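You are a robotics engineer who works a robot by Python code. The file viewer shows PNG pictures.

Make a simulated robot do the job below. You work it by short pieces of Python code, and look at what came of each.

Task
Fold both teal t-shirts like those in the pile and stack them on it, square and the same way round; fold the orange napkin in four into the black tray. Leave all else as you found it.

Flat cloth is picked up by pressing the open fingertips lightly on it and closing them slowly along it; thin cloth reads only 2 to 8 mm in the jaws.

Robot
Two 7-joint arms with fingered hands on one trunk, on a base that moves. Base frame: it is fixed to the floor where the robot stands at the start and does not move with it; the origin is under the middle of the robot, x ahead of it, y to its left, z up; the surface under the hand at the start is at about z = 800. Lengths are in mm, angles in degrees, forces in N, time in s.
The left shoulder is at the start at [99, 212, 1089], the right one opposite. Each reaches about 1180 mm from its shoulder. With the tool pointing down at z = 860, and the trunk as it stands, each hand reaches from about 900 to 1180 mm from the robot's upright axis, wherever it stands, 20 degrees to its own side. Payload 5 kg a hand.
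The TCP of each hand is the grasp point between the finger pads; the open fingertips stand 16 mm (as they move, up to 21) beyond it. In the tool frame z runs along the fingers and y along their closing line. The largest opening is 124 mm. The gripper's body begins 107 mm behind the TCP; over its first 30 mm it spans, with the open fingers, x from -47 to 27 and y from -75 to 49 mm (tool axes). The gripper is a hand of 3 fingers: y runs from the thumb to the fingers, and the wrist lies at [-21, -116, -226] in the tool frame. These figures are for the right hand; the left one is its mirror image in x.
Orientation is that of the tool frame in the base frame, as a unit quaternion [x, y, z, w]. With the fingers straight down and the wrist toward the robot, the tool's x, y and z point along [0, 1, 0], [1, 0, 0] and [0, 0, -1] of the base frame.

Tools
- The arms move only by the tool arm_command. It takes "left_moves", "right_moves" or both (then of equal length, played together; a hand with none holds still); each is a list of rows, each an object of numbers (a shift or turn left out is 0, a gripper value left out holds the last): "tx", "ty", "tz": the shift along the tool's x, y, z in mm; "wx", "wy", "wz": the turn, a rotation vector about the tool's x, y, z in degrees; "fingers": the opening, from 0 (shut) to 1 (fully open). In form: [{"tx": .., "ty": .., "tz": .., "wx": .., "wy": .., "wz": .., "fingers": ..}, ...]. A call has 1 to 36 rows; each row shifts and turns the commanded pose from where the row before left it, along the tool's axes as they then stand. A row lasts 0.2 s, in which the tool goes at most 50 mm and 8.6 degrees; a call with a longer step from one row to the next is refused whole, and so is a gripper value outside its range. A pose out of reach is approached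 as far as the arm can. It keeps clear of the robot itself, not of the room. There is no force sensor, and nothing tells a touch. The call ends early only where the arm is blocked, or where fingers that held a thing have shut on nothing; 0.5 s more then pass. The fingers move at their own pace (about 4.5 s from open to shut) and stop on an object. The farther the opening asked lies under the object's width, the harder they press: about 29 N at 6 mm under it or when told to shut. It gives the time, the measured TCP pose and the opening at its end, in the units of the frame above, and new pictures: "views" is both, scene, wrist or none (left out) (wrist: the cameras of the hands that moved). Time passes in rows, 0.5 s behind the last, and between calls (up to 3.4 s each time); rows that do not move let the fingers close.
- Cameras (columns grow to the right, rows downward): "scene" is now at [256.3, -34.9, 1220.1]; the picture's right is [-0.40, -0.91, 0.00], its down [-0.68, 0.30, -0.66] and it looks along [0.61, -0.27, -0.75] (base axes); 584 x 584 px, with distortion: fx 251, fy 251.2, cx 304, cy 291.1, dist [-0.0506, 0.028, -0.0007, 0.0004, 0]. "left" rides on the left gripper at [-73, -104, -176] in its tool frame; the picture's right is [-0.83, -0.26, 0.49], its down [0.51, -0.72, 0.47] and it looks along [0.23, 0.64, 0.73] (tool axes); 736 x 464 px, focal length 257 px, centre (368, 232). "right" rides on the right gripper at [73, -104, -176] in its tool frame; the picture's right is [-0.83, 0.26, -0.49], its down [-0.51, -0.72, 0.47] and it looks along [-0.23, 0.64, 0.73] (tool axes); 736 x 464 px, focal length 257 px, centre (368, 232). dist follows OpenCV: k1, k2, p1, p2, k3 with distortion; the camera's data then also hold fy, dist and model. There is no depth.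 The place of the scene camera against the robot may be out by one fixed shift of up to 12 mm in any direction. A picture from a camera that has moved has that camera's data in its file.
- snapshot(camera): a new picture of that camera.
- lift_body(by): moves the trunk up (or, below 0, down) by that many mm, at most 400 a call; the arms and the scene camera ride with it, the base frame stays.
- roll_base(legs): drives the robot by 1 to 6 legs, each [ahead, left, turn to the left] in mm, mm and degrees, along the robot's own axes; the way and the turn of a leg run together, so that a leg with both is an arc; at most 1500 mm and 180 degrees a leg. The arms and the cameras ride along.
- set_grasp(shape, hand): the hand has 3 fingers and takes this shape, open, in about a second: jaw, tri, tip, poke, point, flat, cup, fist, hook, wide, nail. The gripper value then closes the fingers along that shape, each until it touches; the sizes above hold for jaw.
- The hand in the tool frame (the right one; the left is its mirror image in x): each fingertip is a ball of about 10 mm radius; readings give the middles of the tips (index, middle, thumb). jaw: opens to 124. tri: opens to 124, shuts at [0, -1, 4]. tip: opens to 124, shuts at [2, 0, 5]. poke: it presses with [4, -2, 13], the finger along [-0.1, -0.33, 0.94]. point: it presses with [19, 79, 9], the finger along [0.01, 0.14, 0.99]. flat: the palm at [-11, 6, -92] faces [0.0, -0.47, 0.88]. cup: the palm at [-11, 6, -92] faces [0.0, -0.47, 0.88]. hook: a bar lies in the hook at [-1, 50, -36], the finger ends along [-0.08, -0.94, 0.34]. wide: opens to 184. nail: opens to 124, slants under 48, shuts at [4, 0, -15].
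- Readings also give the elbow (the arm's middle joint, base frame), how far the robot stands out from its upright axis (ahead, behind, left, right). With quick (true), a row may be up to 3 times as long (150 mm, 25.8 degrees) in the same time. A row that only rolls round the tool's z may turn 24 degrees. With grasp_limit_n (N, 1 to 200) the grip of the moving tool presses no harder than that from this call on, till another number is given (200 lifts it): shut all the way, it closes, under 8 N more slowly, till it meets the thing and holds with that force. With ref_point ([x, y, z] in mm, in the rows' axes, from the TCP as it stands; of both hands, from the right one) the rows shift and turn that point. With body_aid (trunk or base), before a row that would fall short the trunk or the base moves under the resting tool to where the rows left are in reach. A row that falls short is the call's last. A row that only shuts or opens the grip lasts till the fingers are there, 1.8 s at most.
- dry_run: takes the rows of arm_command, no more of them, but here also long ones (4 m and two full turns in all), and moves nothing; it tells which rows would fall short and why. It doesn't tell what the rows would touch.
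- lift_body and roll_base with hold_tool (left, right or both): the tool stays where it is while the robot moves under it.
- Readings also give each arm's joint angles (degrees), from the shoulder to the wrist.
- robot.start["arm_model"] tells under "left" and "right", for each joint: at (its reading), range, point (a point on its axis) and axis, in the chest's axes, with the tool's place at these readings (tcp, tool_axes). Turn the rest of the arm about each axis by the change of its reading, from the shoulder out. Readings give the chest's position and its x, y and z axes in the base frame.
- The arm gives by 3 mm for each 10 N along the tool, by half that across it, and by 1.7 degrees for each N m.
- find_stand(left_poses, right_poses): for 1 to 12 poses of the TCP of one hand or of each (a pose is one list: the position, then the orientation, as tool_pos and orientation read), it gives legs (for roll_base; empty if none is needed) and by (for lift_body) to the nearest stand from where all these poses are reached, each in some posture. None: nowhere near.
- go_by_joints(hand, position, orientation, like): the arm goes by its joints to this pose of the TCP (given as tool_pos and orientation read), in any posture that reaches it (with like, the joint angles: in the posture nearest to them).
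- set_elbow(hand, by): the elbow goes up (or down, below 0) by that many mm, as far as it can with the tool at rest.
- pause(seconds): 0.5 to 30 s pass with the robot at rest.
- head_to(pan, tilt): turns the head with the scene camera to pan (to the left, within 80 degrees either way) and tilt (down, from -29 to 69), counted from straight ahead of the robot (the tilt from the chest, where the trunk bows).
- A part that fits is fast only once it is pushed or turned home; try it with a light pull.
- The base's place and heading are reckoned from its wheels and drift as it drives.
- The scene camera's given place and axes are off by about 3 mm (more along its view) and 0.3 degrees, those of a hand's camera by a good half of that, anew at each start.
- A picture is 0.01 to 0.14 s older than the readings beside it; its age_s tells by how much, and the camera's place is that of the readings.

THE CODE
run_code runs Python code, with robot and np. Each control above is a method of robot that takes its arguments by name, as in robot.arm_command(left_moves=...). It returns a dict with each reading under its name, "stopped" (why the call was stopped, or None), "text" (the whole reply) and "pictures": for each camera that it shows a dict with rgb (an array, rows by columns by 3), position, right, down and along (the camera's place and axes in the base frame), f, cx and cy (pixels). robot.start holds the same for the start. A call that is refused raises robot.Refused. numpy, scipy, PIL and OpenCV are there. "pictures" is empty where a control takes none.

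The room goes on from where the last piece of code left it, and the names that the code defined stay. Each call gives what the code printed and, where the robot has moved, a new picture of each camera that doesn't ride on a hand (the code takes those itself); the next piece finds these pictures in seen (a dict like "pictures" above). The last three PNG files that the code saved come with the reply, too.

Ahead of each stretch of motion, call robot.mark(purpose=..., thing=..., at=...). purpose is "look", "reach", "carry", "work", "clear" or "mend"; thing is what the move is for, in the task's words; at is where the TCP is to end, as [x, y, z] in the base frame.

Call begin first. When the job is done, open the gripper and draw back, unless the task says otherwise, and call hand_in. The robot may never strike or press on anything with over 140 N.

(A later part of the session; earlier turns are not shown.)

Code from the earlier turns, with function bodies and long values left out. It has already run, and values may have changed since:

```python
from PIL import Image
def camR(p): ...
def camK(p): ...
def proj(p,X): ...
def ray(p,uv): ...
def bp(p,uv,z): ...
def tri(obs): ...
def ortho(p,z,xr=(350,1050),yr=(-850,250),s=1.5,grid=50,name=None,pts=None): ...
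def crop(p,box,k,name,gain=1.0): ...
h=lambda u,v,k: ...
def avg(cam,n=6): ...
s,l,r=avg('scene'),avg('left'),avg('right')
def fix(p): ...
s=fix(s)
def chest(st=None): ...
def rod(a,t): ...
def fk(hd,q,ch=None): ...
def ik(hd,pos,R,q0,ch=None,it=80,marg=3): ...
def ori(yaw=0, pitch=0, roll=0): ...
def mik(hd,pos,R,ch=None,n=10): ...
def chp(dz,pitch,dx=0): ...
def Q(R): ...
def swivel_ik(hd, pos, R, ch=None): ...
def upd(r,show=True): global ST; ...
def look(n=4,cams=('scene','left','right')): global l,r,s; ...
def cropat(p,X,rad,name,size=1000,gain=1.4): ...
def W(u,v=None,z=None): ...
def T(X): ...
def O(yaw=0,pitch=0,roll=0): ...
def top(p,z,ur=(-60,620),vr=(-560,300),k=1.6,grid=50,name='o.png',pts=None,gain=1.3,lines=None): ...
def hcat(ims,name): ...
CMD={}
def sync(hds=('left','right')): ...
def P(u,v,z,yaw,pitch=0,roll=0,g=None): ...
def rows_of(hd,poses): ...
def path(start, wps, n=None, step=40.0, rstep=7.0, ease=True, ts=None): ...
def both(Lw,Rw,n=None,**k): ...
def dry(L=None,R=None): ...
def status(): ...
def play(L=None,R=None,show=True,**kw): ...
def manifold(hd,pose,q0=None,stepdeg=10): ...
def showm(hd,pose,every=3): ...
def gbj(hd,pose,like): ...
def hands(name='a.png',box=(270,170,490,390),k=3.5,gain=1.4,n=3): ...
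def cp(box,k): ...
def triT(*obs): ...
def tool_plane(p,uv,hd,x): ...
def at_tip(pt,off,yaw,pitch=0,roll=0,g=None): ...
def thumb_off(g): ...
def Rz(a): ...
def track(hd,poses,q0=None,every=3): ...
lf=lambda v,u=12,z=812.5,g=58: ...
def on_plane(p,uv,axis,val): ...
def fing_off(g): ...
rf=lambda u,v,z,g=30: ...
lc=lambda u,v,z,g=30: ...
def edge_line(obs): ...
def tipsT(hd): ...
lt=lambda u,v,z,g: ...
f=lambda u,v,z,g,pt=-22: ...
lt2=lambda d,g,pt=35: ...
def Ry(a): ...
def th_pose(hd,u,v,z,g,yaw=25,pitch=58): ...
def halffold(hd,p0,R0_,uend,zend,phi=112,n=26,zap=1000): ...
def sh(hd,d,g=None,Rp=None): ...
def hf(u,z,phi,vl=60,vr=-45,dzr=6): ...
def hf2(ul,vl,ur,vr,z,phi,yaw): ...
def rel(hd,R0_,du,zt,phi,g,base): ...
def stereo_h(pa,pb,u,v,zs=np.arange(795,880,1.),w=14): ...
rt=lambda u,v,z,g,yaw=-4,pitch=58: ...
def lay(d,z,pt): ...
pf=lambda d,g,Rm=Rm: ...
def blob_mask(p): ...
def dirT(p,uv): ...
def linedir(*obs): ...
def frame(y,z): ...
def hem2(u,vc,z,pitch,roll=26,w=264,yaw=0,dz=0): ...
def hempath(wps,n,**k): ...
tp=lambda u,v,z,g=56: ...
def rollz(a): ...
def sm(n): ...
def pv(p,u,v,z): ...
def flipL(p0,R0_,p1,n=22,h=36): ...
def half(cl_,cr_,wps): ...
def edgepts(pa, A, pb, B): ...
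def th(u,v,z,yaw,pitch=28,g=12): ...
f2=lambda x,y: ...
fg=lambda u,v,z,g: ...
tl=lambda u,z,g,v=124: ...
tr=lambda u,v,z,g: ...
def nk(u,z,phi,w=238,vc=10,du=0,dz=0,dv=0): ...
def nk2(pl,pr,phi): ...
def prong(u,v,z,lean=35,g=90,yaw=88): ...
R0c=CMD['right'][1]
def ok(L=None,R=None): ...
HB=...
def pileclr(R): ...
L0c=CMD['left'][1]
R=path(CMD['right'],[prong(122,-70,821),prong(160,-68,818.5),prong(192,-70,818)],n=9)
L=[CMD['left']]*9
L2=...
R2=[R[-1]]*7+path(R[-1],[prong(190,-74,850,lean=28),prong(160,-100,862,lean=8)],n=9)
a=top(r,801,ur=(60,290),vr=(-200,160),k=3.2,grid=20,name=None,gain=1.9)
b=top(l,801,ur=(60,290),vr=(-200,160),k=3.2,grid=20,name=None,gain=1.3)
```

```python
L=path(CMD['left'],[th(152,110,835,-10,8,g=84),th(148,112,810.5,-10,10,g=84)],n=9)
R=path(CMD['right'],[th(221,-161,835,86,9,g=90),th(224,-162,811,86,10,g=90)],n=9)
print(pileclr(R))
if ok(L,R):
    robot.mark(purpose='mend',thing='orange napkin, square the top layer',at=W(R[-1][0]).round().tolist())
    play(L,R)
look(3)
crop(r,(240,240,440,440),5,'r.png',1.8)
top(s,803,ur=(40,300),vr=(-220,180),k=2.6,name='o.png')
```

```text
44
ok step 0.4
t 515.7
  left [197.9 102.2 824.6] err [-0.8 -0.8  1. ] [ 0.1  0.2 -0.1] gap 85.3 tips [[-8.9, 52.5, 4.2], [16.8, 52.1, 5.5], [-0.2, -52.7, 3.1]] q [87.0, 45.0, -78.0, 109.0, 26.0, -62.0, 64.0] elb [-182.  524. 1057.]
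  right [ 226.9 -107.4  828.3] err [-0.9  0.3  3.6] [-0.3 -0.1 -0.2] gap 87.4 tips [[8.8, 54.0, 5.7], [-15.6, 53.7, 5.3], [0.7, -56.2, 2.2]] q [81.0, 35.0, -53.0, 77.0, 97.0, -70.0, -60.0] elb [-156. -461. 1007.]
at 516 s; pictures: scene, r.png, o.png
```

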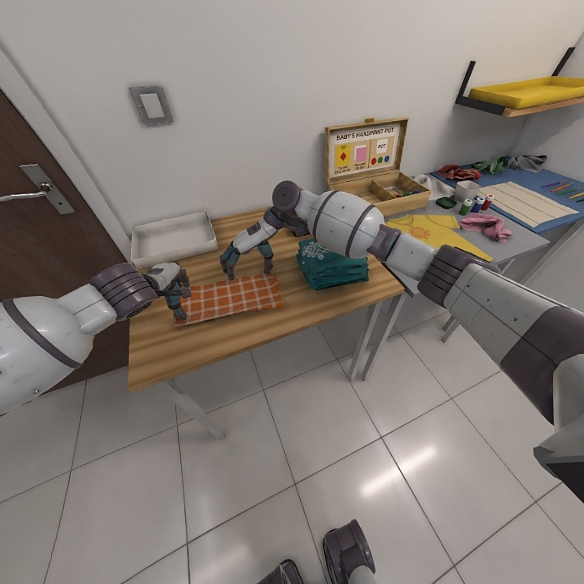

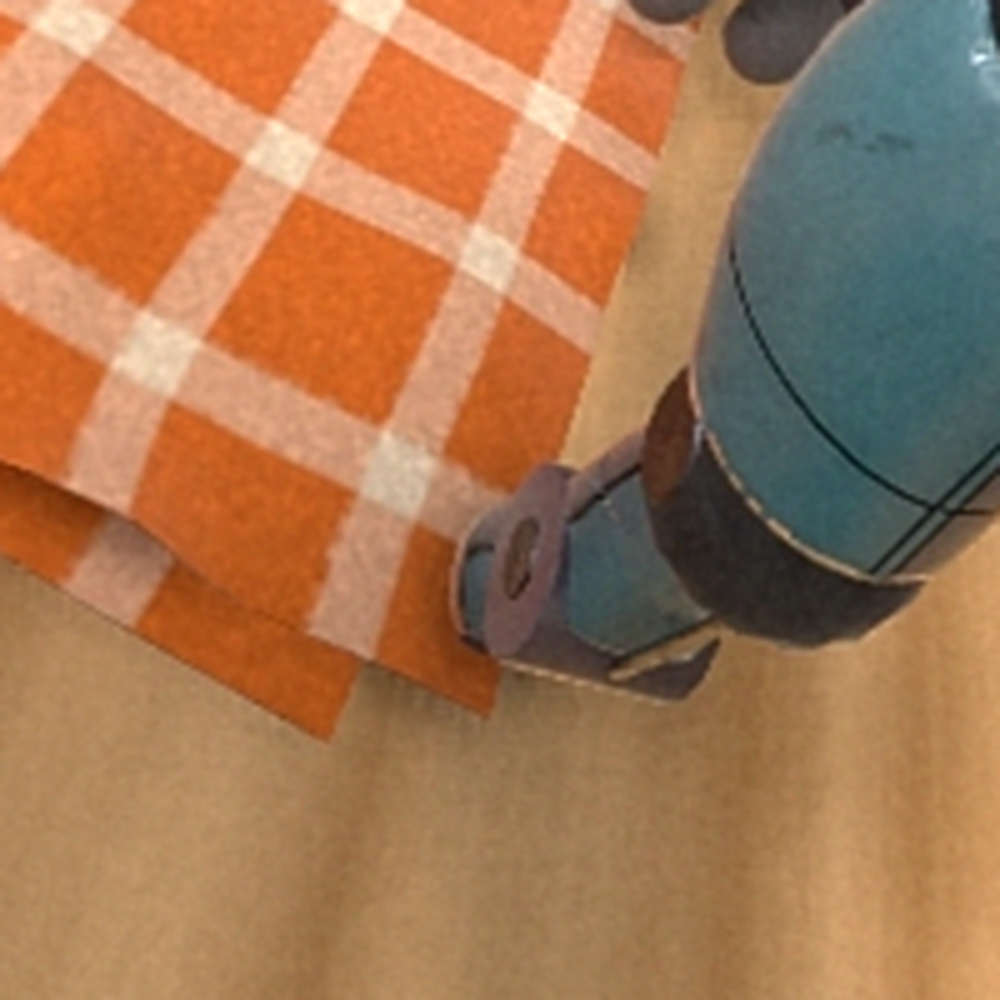

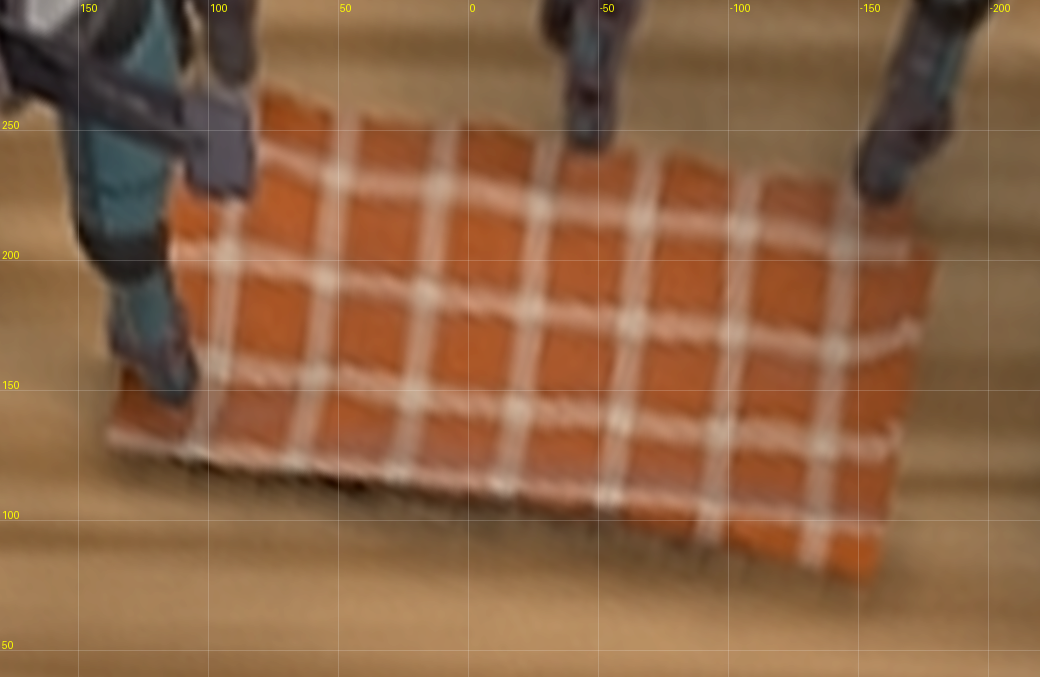

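```python
R=path(CMD['right'],[th(204,-174,812.3,86,10,g=90)],n=7)
if ok(None,R): play(None,R)
look(3)
crop(r,(220,200,460,440),4.2,'r.png',1.8)
top(s,803,ur=(40,300),vr=(-220,180),k=2.6,name='o.png')
```

```text
ok step 0.08
t 517.7
  left [197.8 102.6 824. ] err [-0.9 -0.4  0.4] [ 0.3  0.3 -0.1] gap 82.5 tips [[-8.9, 52.5, 4.2], [16.8, 52.1, 5.5], [0.8, -52.6, 2.8]] q [87.0, 45.0, -78.0, 109.0, 26.0, -62.0, 64.0] elb [-182.  524. 1057.]
  right [ 207.7 -119.   829.1] err [-0.1  0.7  3.1] [-0.3 -0.2  0. ] gap 89.9 tips [[8.8, 54.0, 5.7], [-15.6, 53.7, 5.3], [-0.4, -56.2, 4.2]] q [79.0, 37.0, -52.0, 81.0, 98.0, -69.0, -59.0] elb [-173. -480. 1004.]
at 518 s; pictures: scene, r.png, o.png
```

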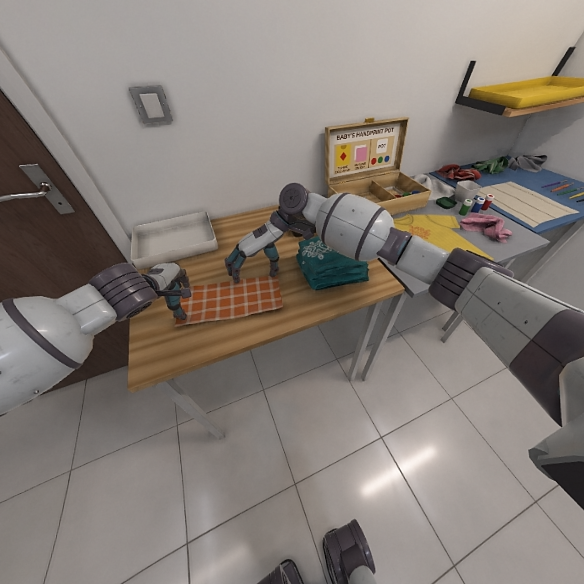

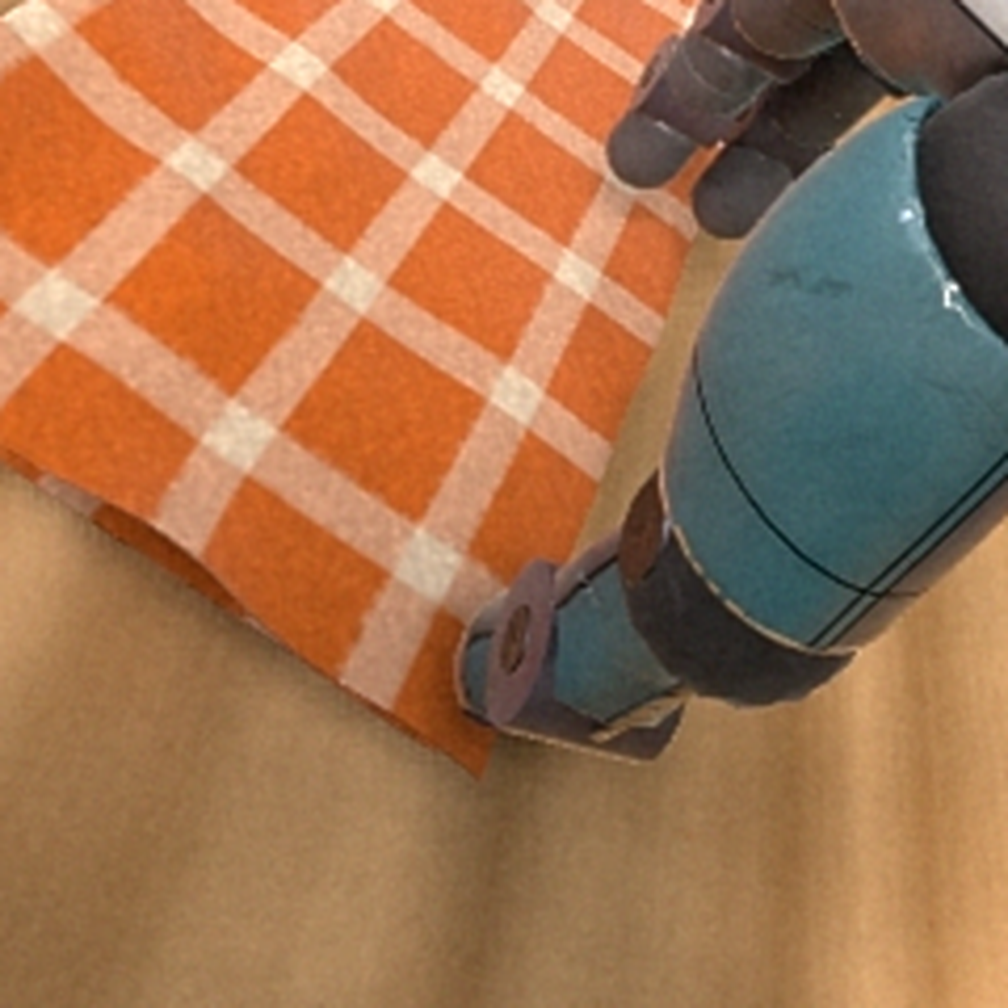

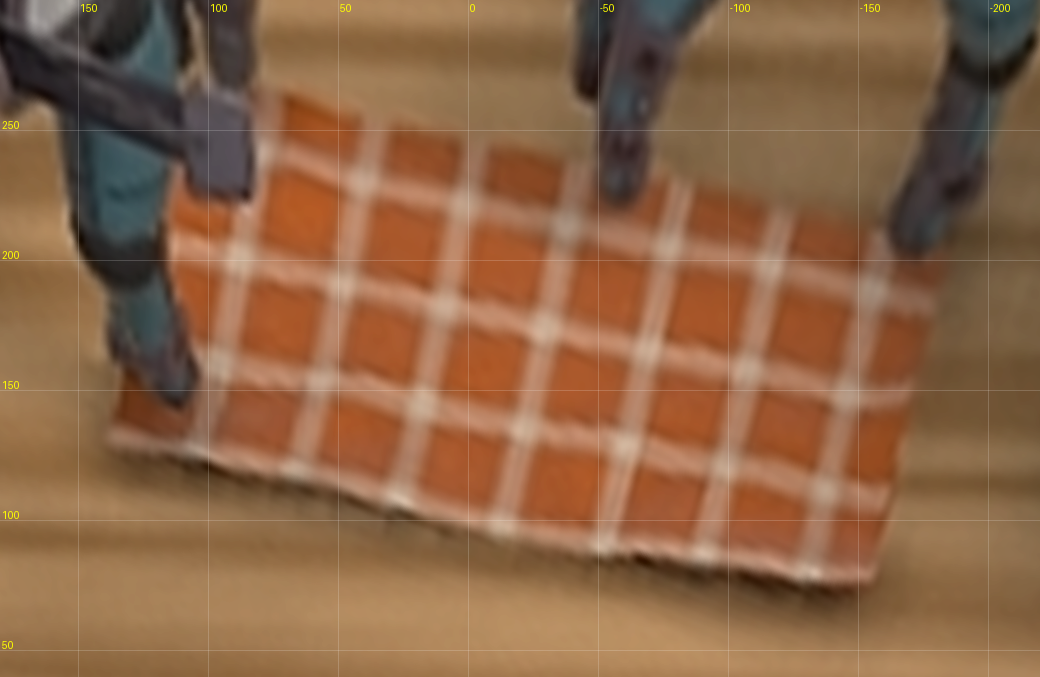

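```python
def spin(c,a,zl=814.5,zr=818.6):
    n=np.array([-np.sin(np.radians(a)),np.cos(np.radians(a))]);c=np.array(c,float)
    pl=c+100*n;pr=c-80*n
    return P(pl[0],pl[1],zl,a,0,g=76),P(pr[0],pr[1],zr,a+90,0,g=80)
a,b=spin((169,-23),-10.8)
up=lambda q,d:(q[0]+[0,0,d],q[1],q[2])
L=path(CMD['left'],[sh('left',(0,0,14),g=76),up(a,20),a],n=10);R=path(CMD['right'],[sh('right',(0,0,14),g=80),up(b,20),b],n=10)
def spinrows(c0,a0,c1,a1,n):
    o=[spin(np.array(c0)+(np.array(c1)-np.array(c0))*t,a0+(a1-a0)*t) for t in sm(n)];return [x for x,y in o],[y for x,y in o]
L2,R2=spinrows((169,-23),-10.8,(162,-14),-55,11)
print(pileclr(R+R2))
if ok(L+L2,R+R2):
    robot.mark(purpose='work',thing='orange napkin, turn the folded strip',at=W(spin((110,-10),-90)[1][0]).round().tolist())
    play(L,R)
look(3)
top(s,803,ur=(-20,340),vr=(-220,180),k=2.6,name='o.png')
Image.fromarray(l['rgb']).resize((1472,928)).save('l.png')
```

```text
35
ok step 0.54
t 520.3
  left [187.9  74.  815.5] err [ 0.2 -1.3  1. ] [-0.1 -0.4 -0.1] gap 76.2 tips [[-8.6, 47.0, 5.3], [16.1, 47.0, 5.1], [-0.4, -48.0, 3.4]] q [90.0, 40.0, -78.0, 106.0, 37.0, -67.0, 59.0] elb [-152.  496. 1061.]
  right [ 153.2 -100.4  819.9] err [-0.8  1.1  1.3] [-0.  -0.1 -0.3] gap 79.1 tips [[8.3, 48.8, 4.4], [-16.1, 49.6, 5.8], [-0.6, -50.9, 3.6]] q [79.0, 41.0, -58.0, 95.0, 84.0, -66.0, -38.0] elb [-186. -503. 1013.]
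at 520 s; pictures: scene, o.png, l.png
```

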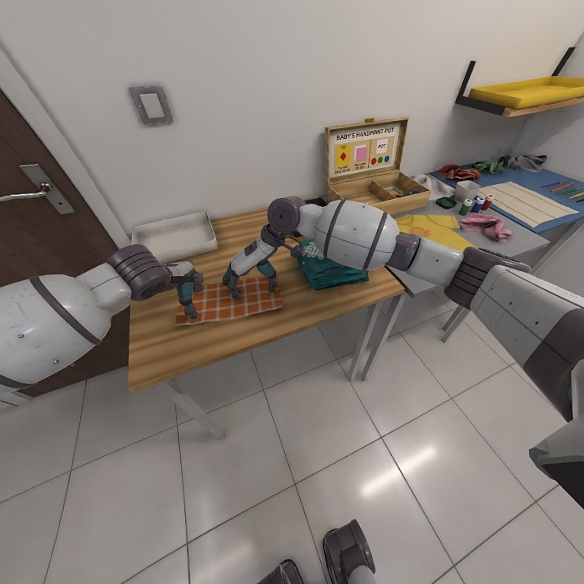

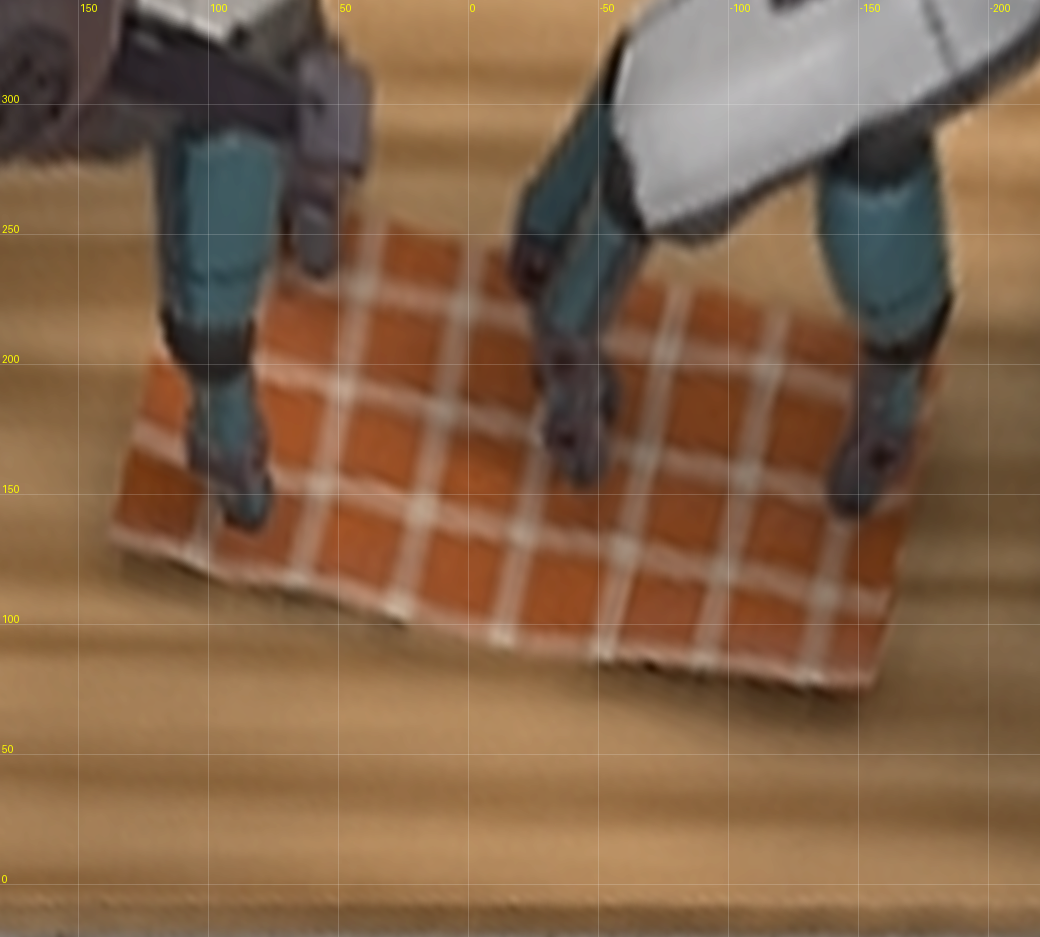

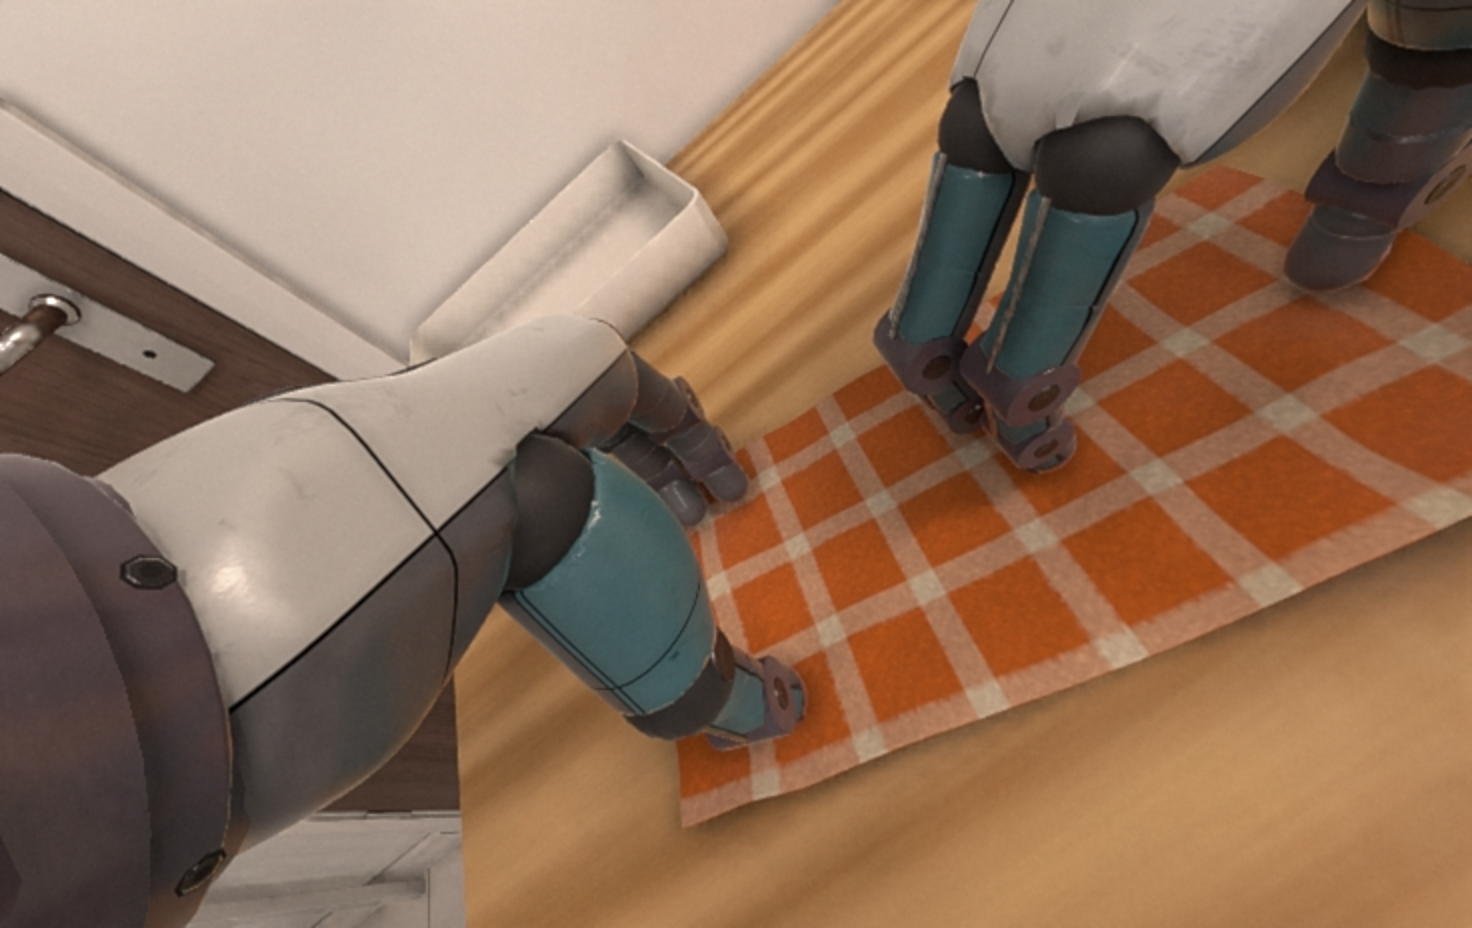

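```python
def spinrows(c0,a0,c1,a1,n,zl=813.5,zr=817.8):
    o=[spin(np.array(c0)+(np.array(c1)-np.array(c0))*t,a0+(a1-a0)*t,zl,zr) for t in sm(n)];return [x for x,y in o],[y for x,y in o]
L2,R2=spinrows((169,-23),-10.8,(164,-14),-52,11)
if ok(L2,R2): play(L2,R2)
look(3)
top(s,803,ur=(-20,380),vr=(-220,180),k=2.4,name='o.png')
Image.fromarray(l['rgb']).resize((1472,928)).save('l.png');Image.fromarray(np.clip(r['rgb']*1.5,0,255).astype(np.uint8)).resize((1472,928)).save('r.png')
```

```text
ok step 0.5
t 523.0
  left [242.9  46.9 816.1] err [ 0.1 -0.6  2.6] [-0.1 -0.1  0. ] gap 77.0 tips [[-7.7, 48.5, 4.9], [14.9, 48.2, 4.4], [0.0, -49.1, 3.8]] q [96.0, 36.0, -81.0, 87.0, 74.0, -48.0, -2.0] elb [-119.  467. 1089.]
  right [100.5 -62.5 820.5] err [-0.4  0.7  2.7] [ 0.1 -0.3 -0.2] gap 79.5 tips [[8.4, 49.9, 4.4], [-14.3, 50.4, 5.1], [-0.6, -50.9, 3.6]] q [72.0, 42.0, -58.0, 115.0, 45.0, -66.0, 24.0] elb [-224. -513.  979.]
at 523 s; pictures: scene, o.png, l.png, r.png
```

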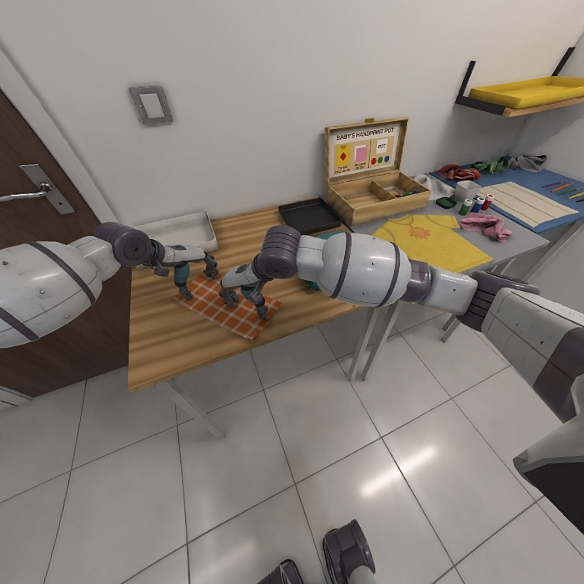

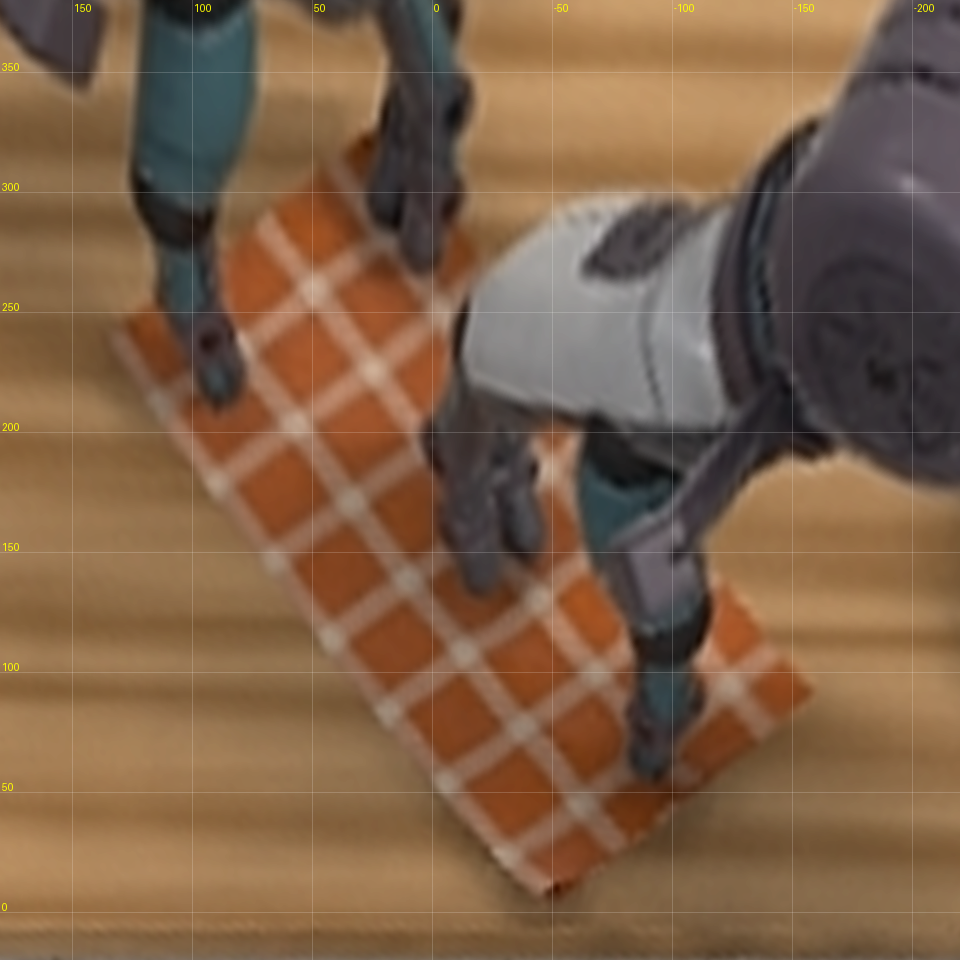

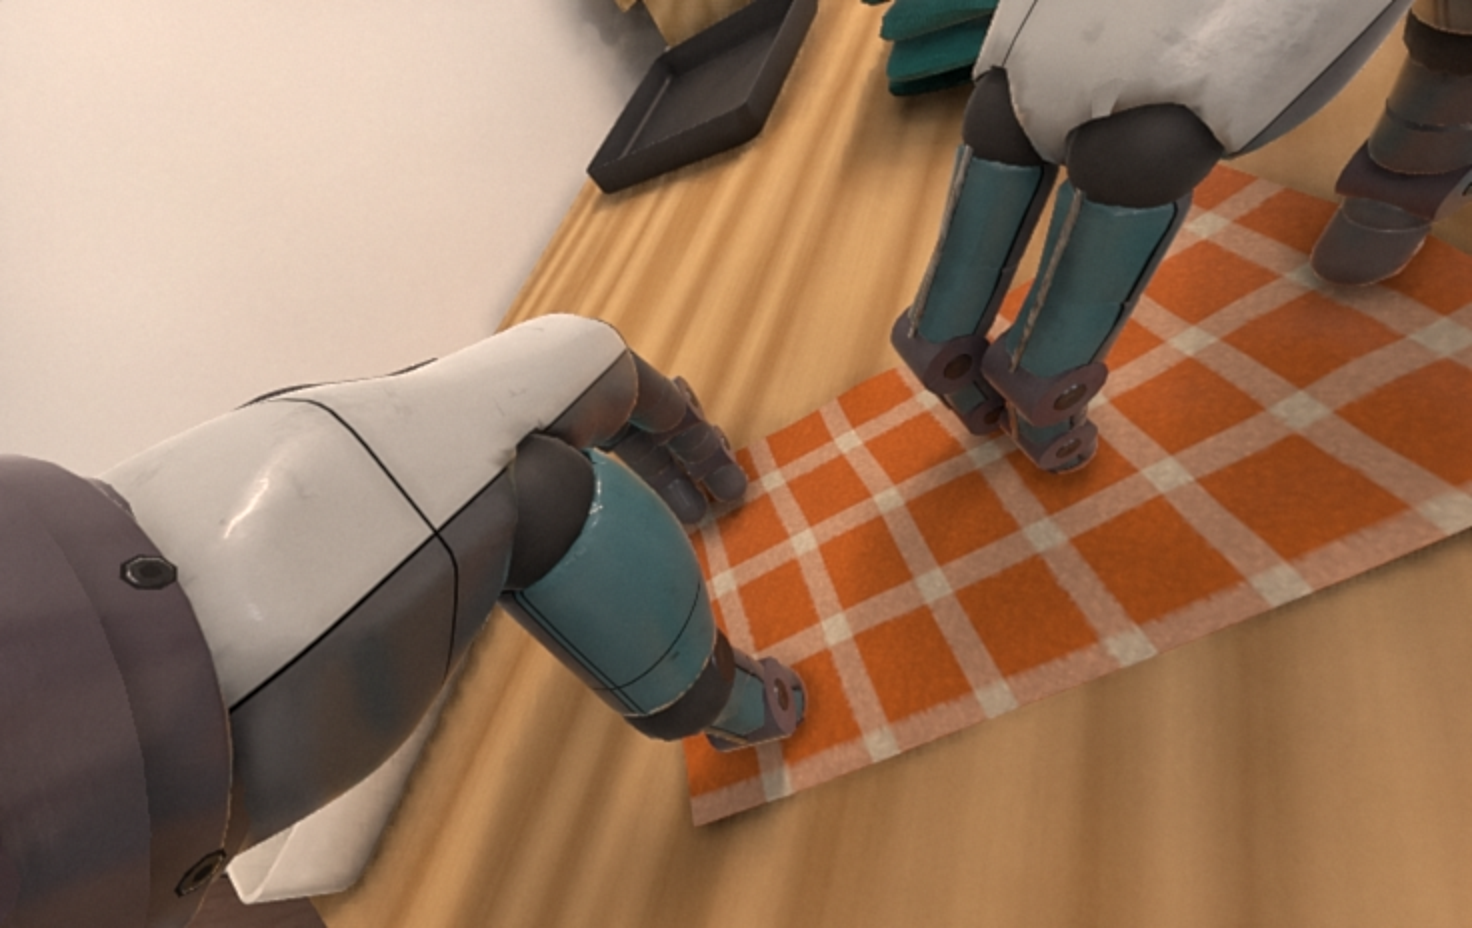

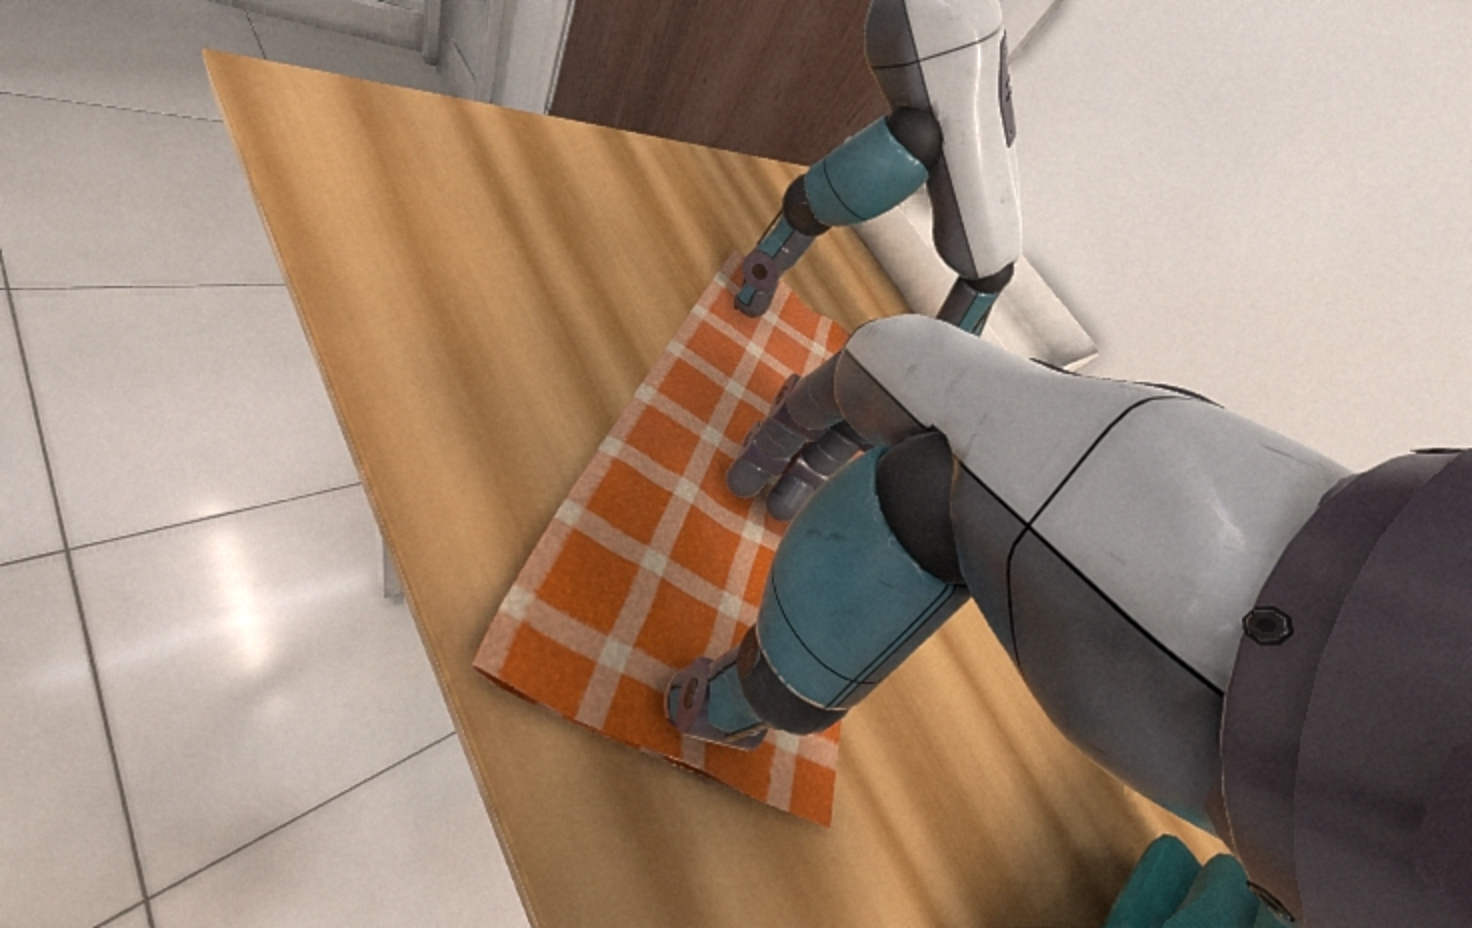

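```python
o=[]
for t in sm(13):
    a=-52+(-90+52)*min(1,t*1.12);cu=164-29*t**2.2
    o.append(spin((cu,-14+4*t),a,814,818.3))
L=[x for x,y in o];R=[y for x,y in o]
cu=135
fR=lambda u,pitch:at_tip([u,-10,813.3],[0,50,5],0,pitch,g=80)
L+=[L[-1]]*2;R+=[fR(cu-30,-3.5),fR(cu-30,-7)]
for t in sm(5):
    L.append(spin((cu-23*t,-10),-90,814)[0]);R.append(fR(cu-30-23*t,-7))
if ok(L,R): play(L,R)
look(3)
top(s,803,ur=(-80,320),vr=(-220,180),k=2.4,name='o.png')
Image.fromarray(l['rgb']).resize((1472,928)).save('l.png');Image.fromarray(np.clip(r['rgb']*1.5,0,255).astype(np.uint8)).resize((1472,928)).save('r.png')
```

```text
ok step 0.43
t 527.4
  left [212.2 -11.4 816. ] err [ 0.2 -1.4  2. ] [-0.3 -0.   0.2] gap 75.9 tips [[-7.9, 46.8, 3.8], [16.2, 46.9, 5.3], [0.0, -49.1, 3.8]] q [95.0, 28.0, -78.0, 77.0, 99.0, -61.0, -50.0] elb [ -89.  407. 1075.]
  right [ 33.3  -8.8 825.8] err [0.3 1.2 1.4] [-0.2 -0.1 -0.3] gap 79.5 tips [[8.4, 49.9, 4.4], [-16.6, 49.4, 5.3], [-0.6, -50.9, 3.6]] q [67.0, 29.0, -57.0, 122.0, 24.0, -102.0, 64.0] elb [-206. -417.  913.]
at 528 s; pictures: scene, o.png, l.png, r.png
```

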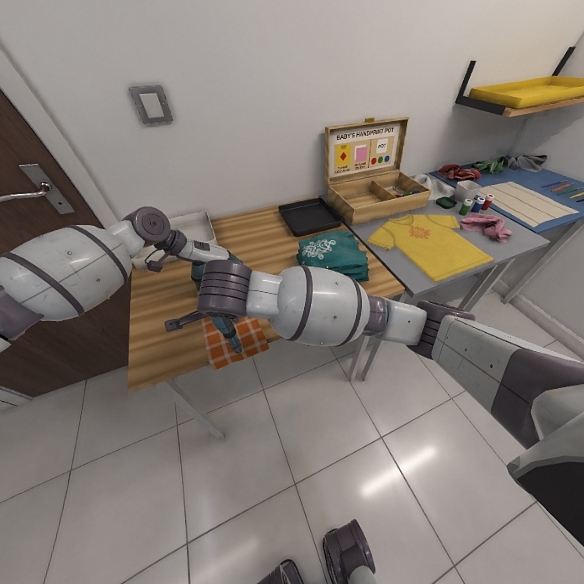

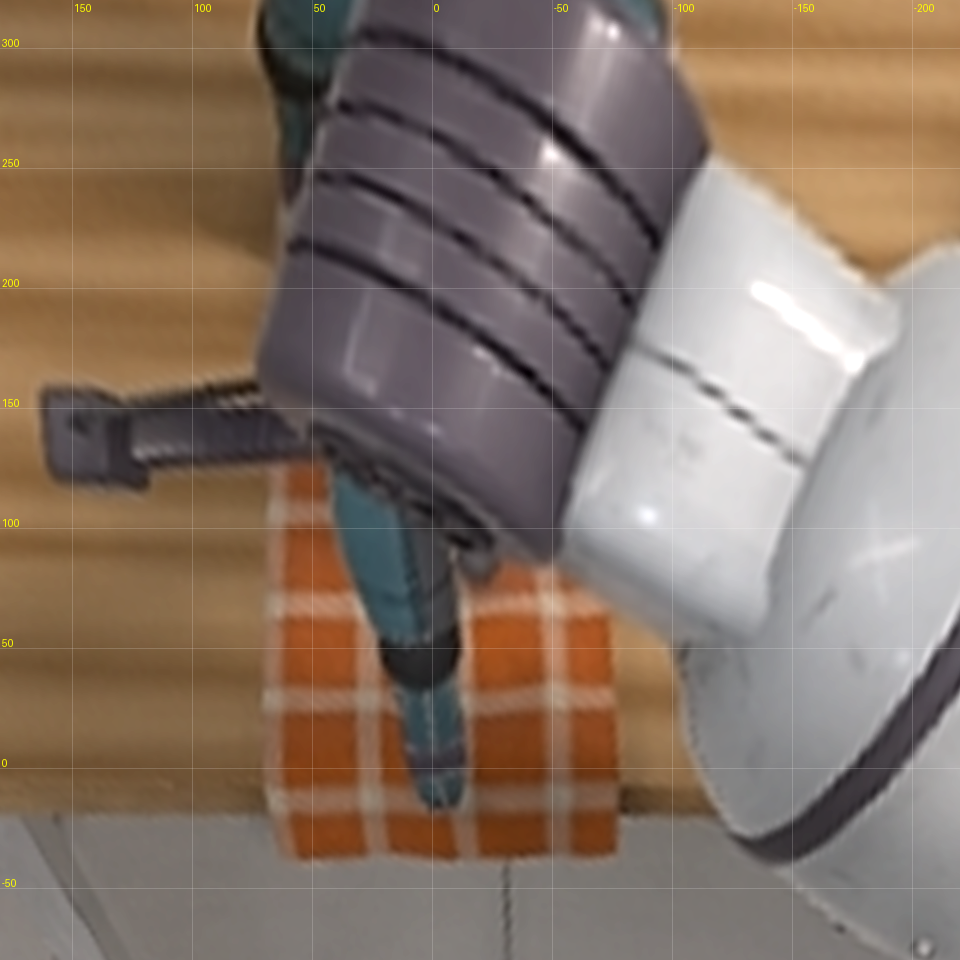

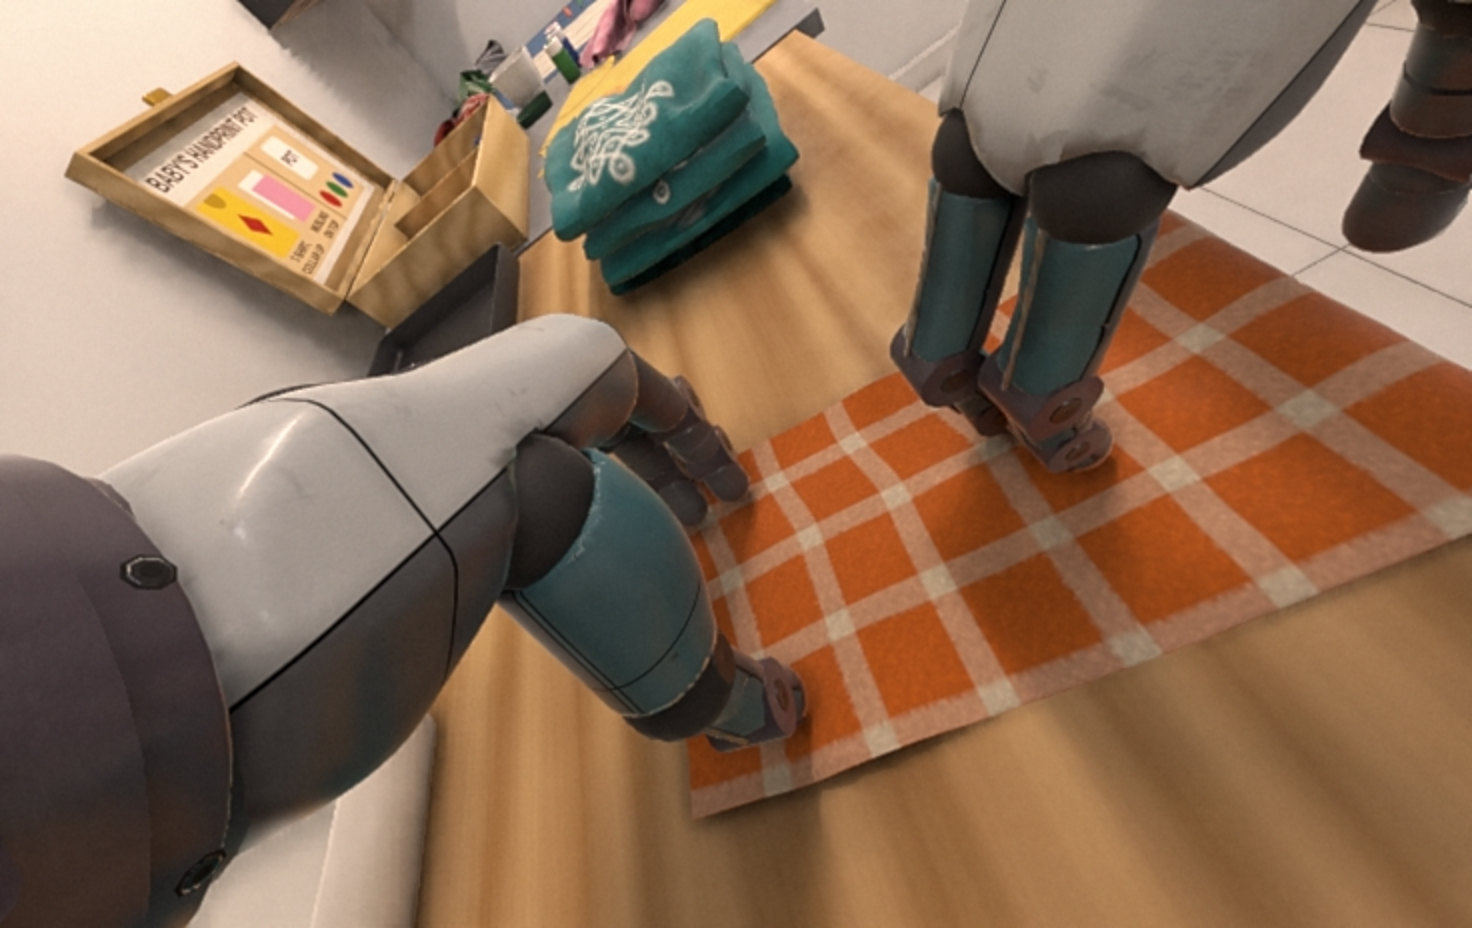

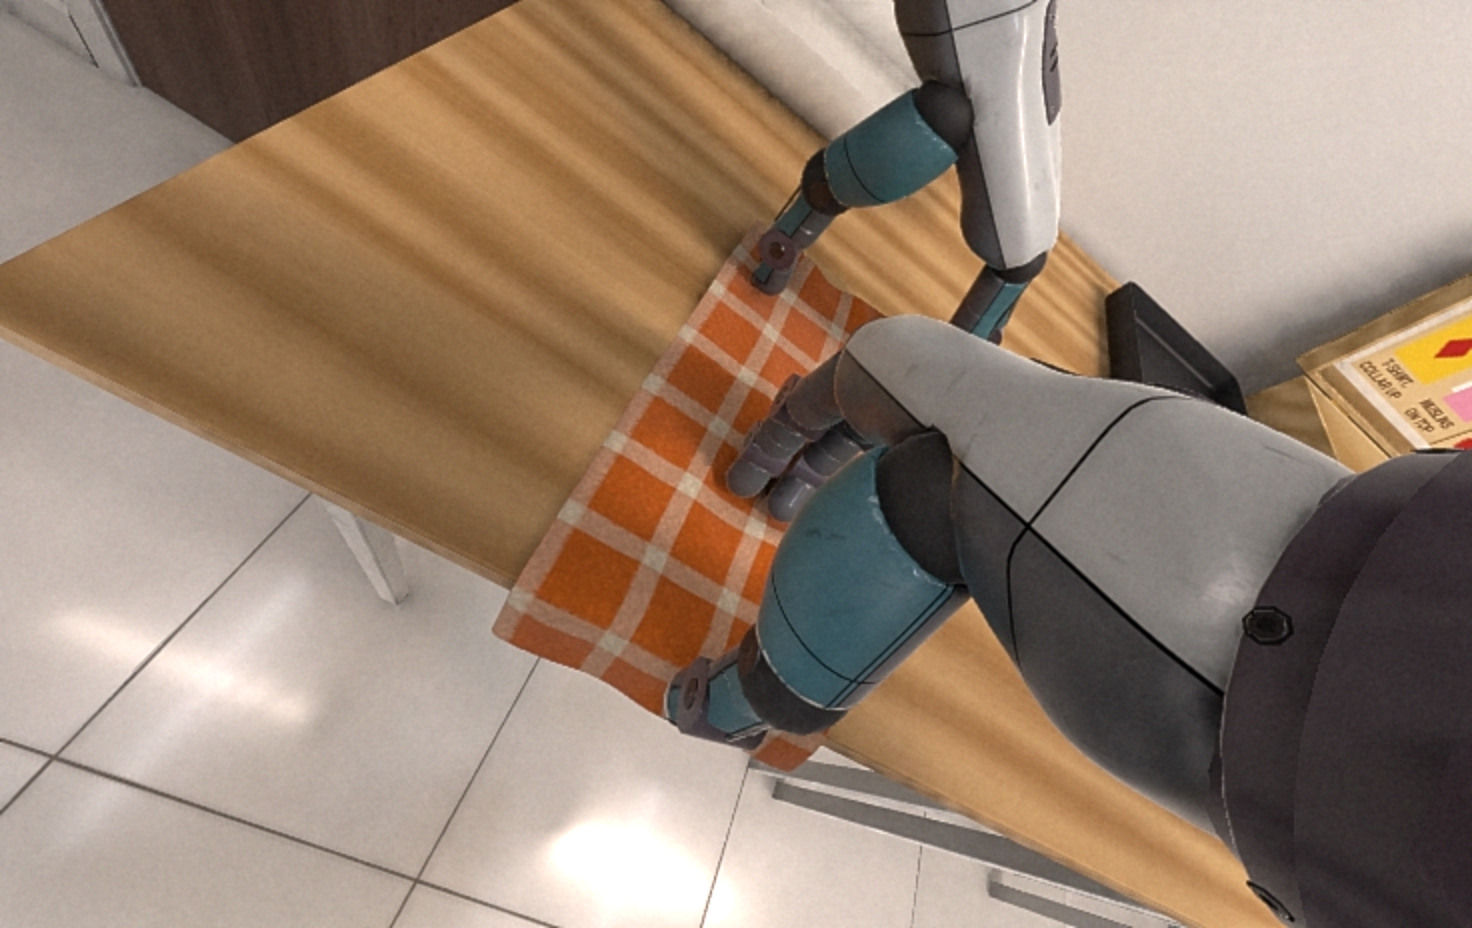

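```python
Rw=[sh('right',(0,-4,22),g=70),th_pose('right',-50,-50,838,66,yaw=22,pitch=18),th_pose('right',-76,-62,805,66,yaw=26,pitch=42),th_pose('right',-56,-60,768,66)]
Lw=[sh('left',(0,4,26),g=70),P(90,58,872,-50,8,g=66),th_pose('left',-58,58,828,66,yaw=30,pitch=30),th_pose('left',-76,54,795,66,yaw=26,pitch=48),th_pose('left',-56,50,763,66)]
R=path(CMD['right'],Rw,n=20,ts=[0,.7,3,5,6.6]);R+=[R[-1]]*4
L=path(CMD['left'],Lw,n=24,ts=[0,.7,4,7,8.6,9.8])
def handclr(L,R):
    HL=HB*np.array([-1,1,1]);m=[]
    for a,b in zip(L,R):
        A=a[0]+HL@a[1].T;B=b[0]+HB@b[1].T;m.append(np.linalg.norm(A[:,None]-B[None],axis=2).min())
    return np.round(m)
print(handclr(L,R),pileclr(R))
if ok(L,R):
    robot.mark(purpose='reach',thing='orange napkin, short side of the strip',at=W(th_pose('right',-20,-56,803,0)[0]).round().tolist())
    play(L,R)
look(4)
top(s,803,ur=(-80,320),vr=(-220,180),k=2.4,name='o.png')
crop(l,(280,120,640,420),3.2,'l.png',1.3);crop(r,(96,120,456,420),3.2,'r.png',1.8)
```

```text
[50. 54. 55. 57. 62. 69. 68. 64. 61. 58. 55. 50. 45. 39. 34. 33. 36. 31.
 30. 30. 28. 25. 25. 25.] 185
ok step 0.62
STOPPED stopped in row 4 (left hand): the held thing left the tool; the commanded pose is now the measured one
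  left [207.3  -2.3 846.4] err [245.6 -44.   43.7] [ 49.2  33.8 -55. ] gap 64.2 tips [[-8.3, 43.7, 5.5], [15.8, 41.9, 5.4], [1.1, -43.9, 3.7]] q [97.0, 31.0, -78.0, 82.0, 98.0, -59.0, -44.0] elb [ -95.  431. 1092.]
  right [ 31.7 -14.5 849.5] err [70.  37.3 41.8] [-14.2  61.9 -20.8] gap 66.7 tips [[9.1, 43.2, 5.8], [-16.6, 42.9, 5.1], [0.3, -44.4, 3.5]] q [68.0, 30.0, -56.0, 125.0, 25.0, -102.0, 63.0] elb [-204. -427.  920.]
at 529 s; pictures: scene, o.png, l.png, r.png
```

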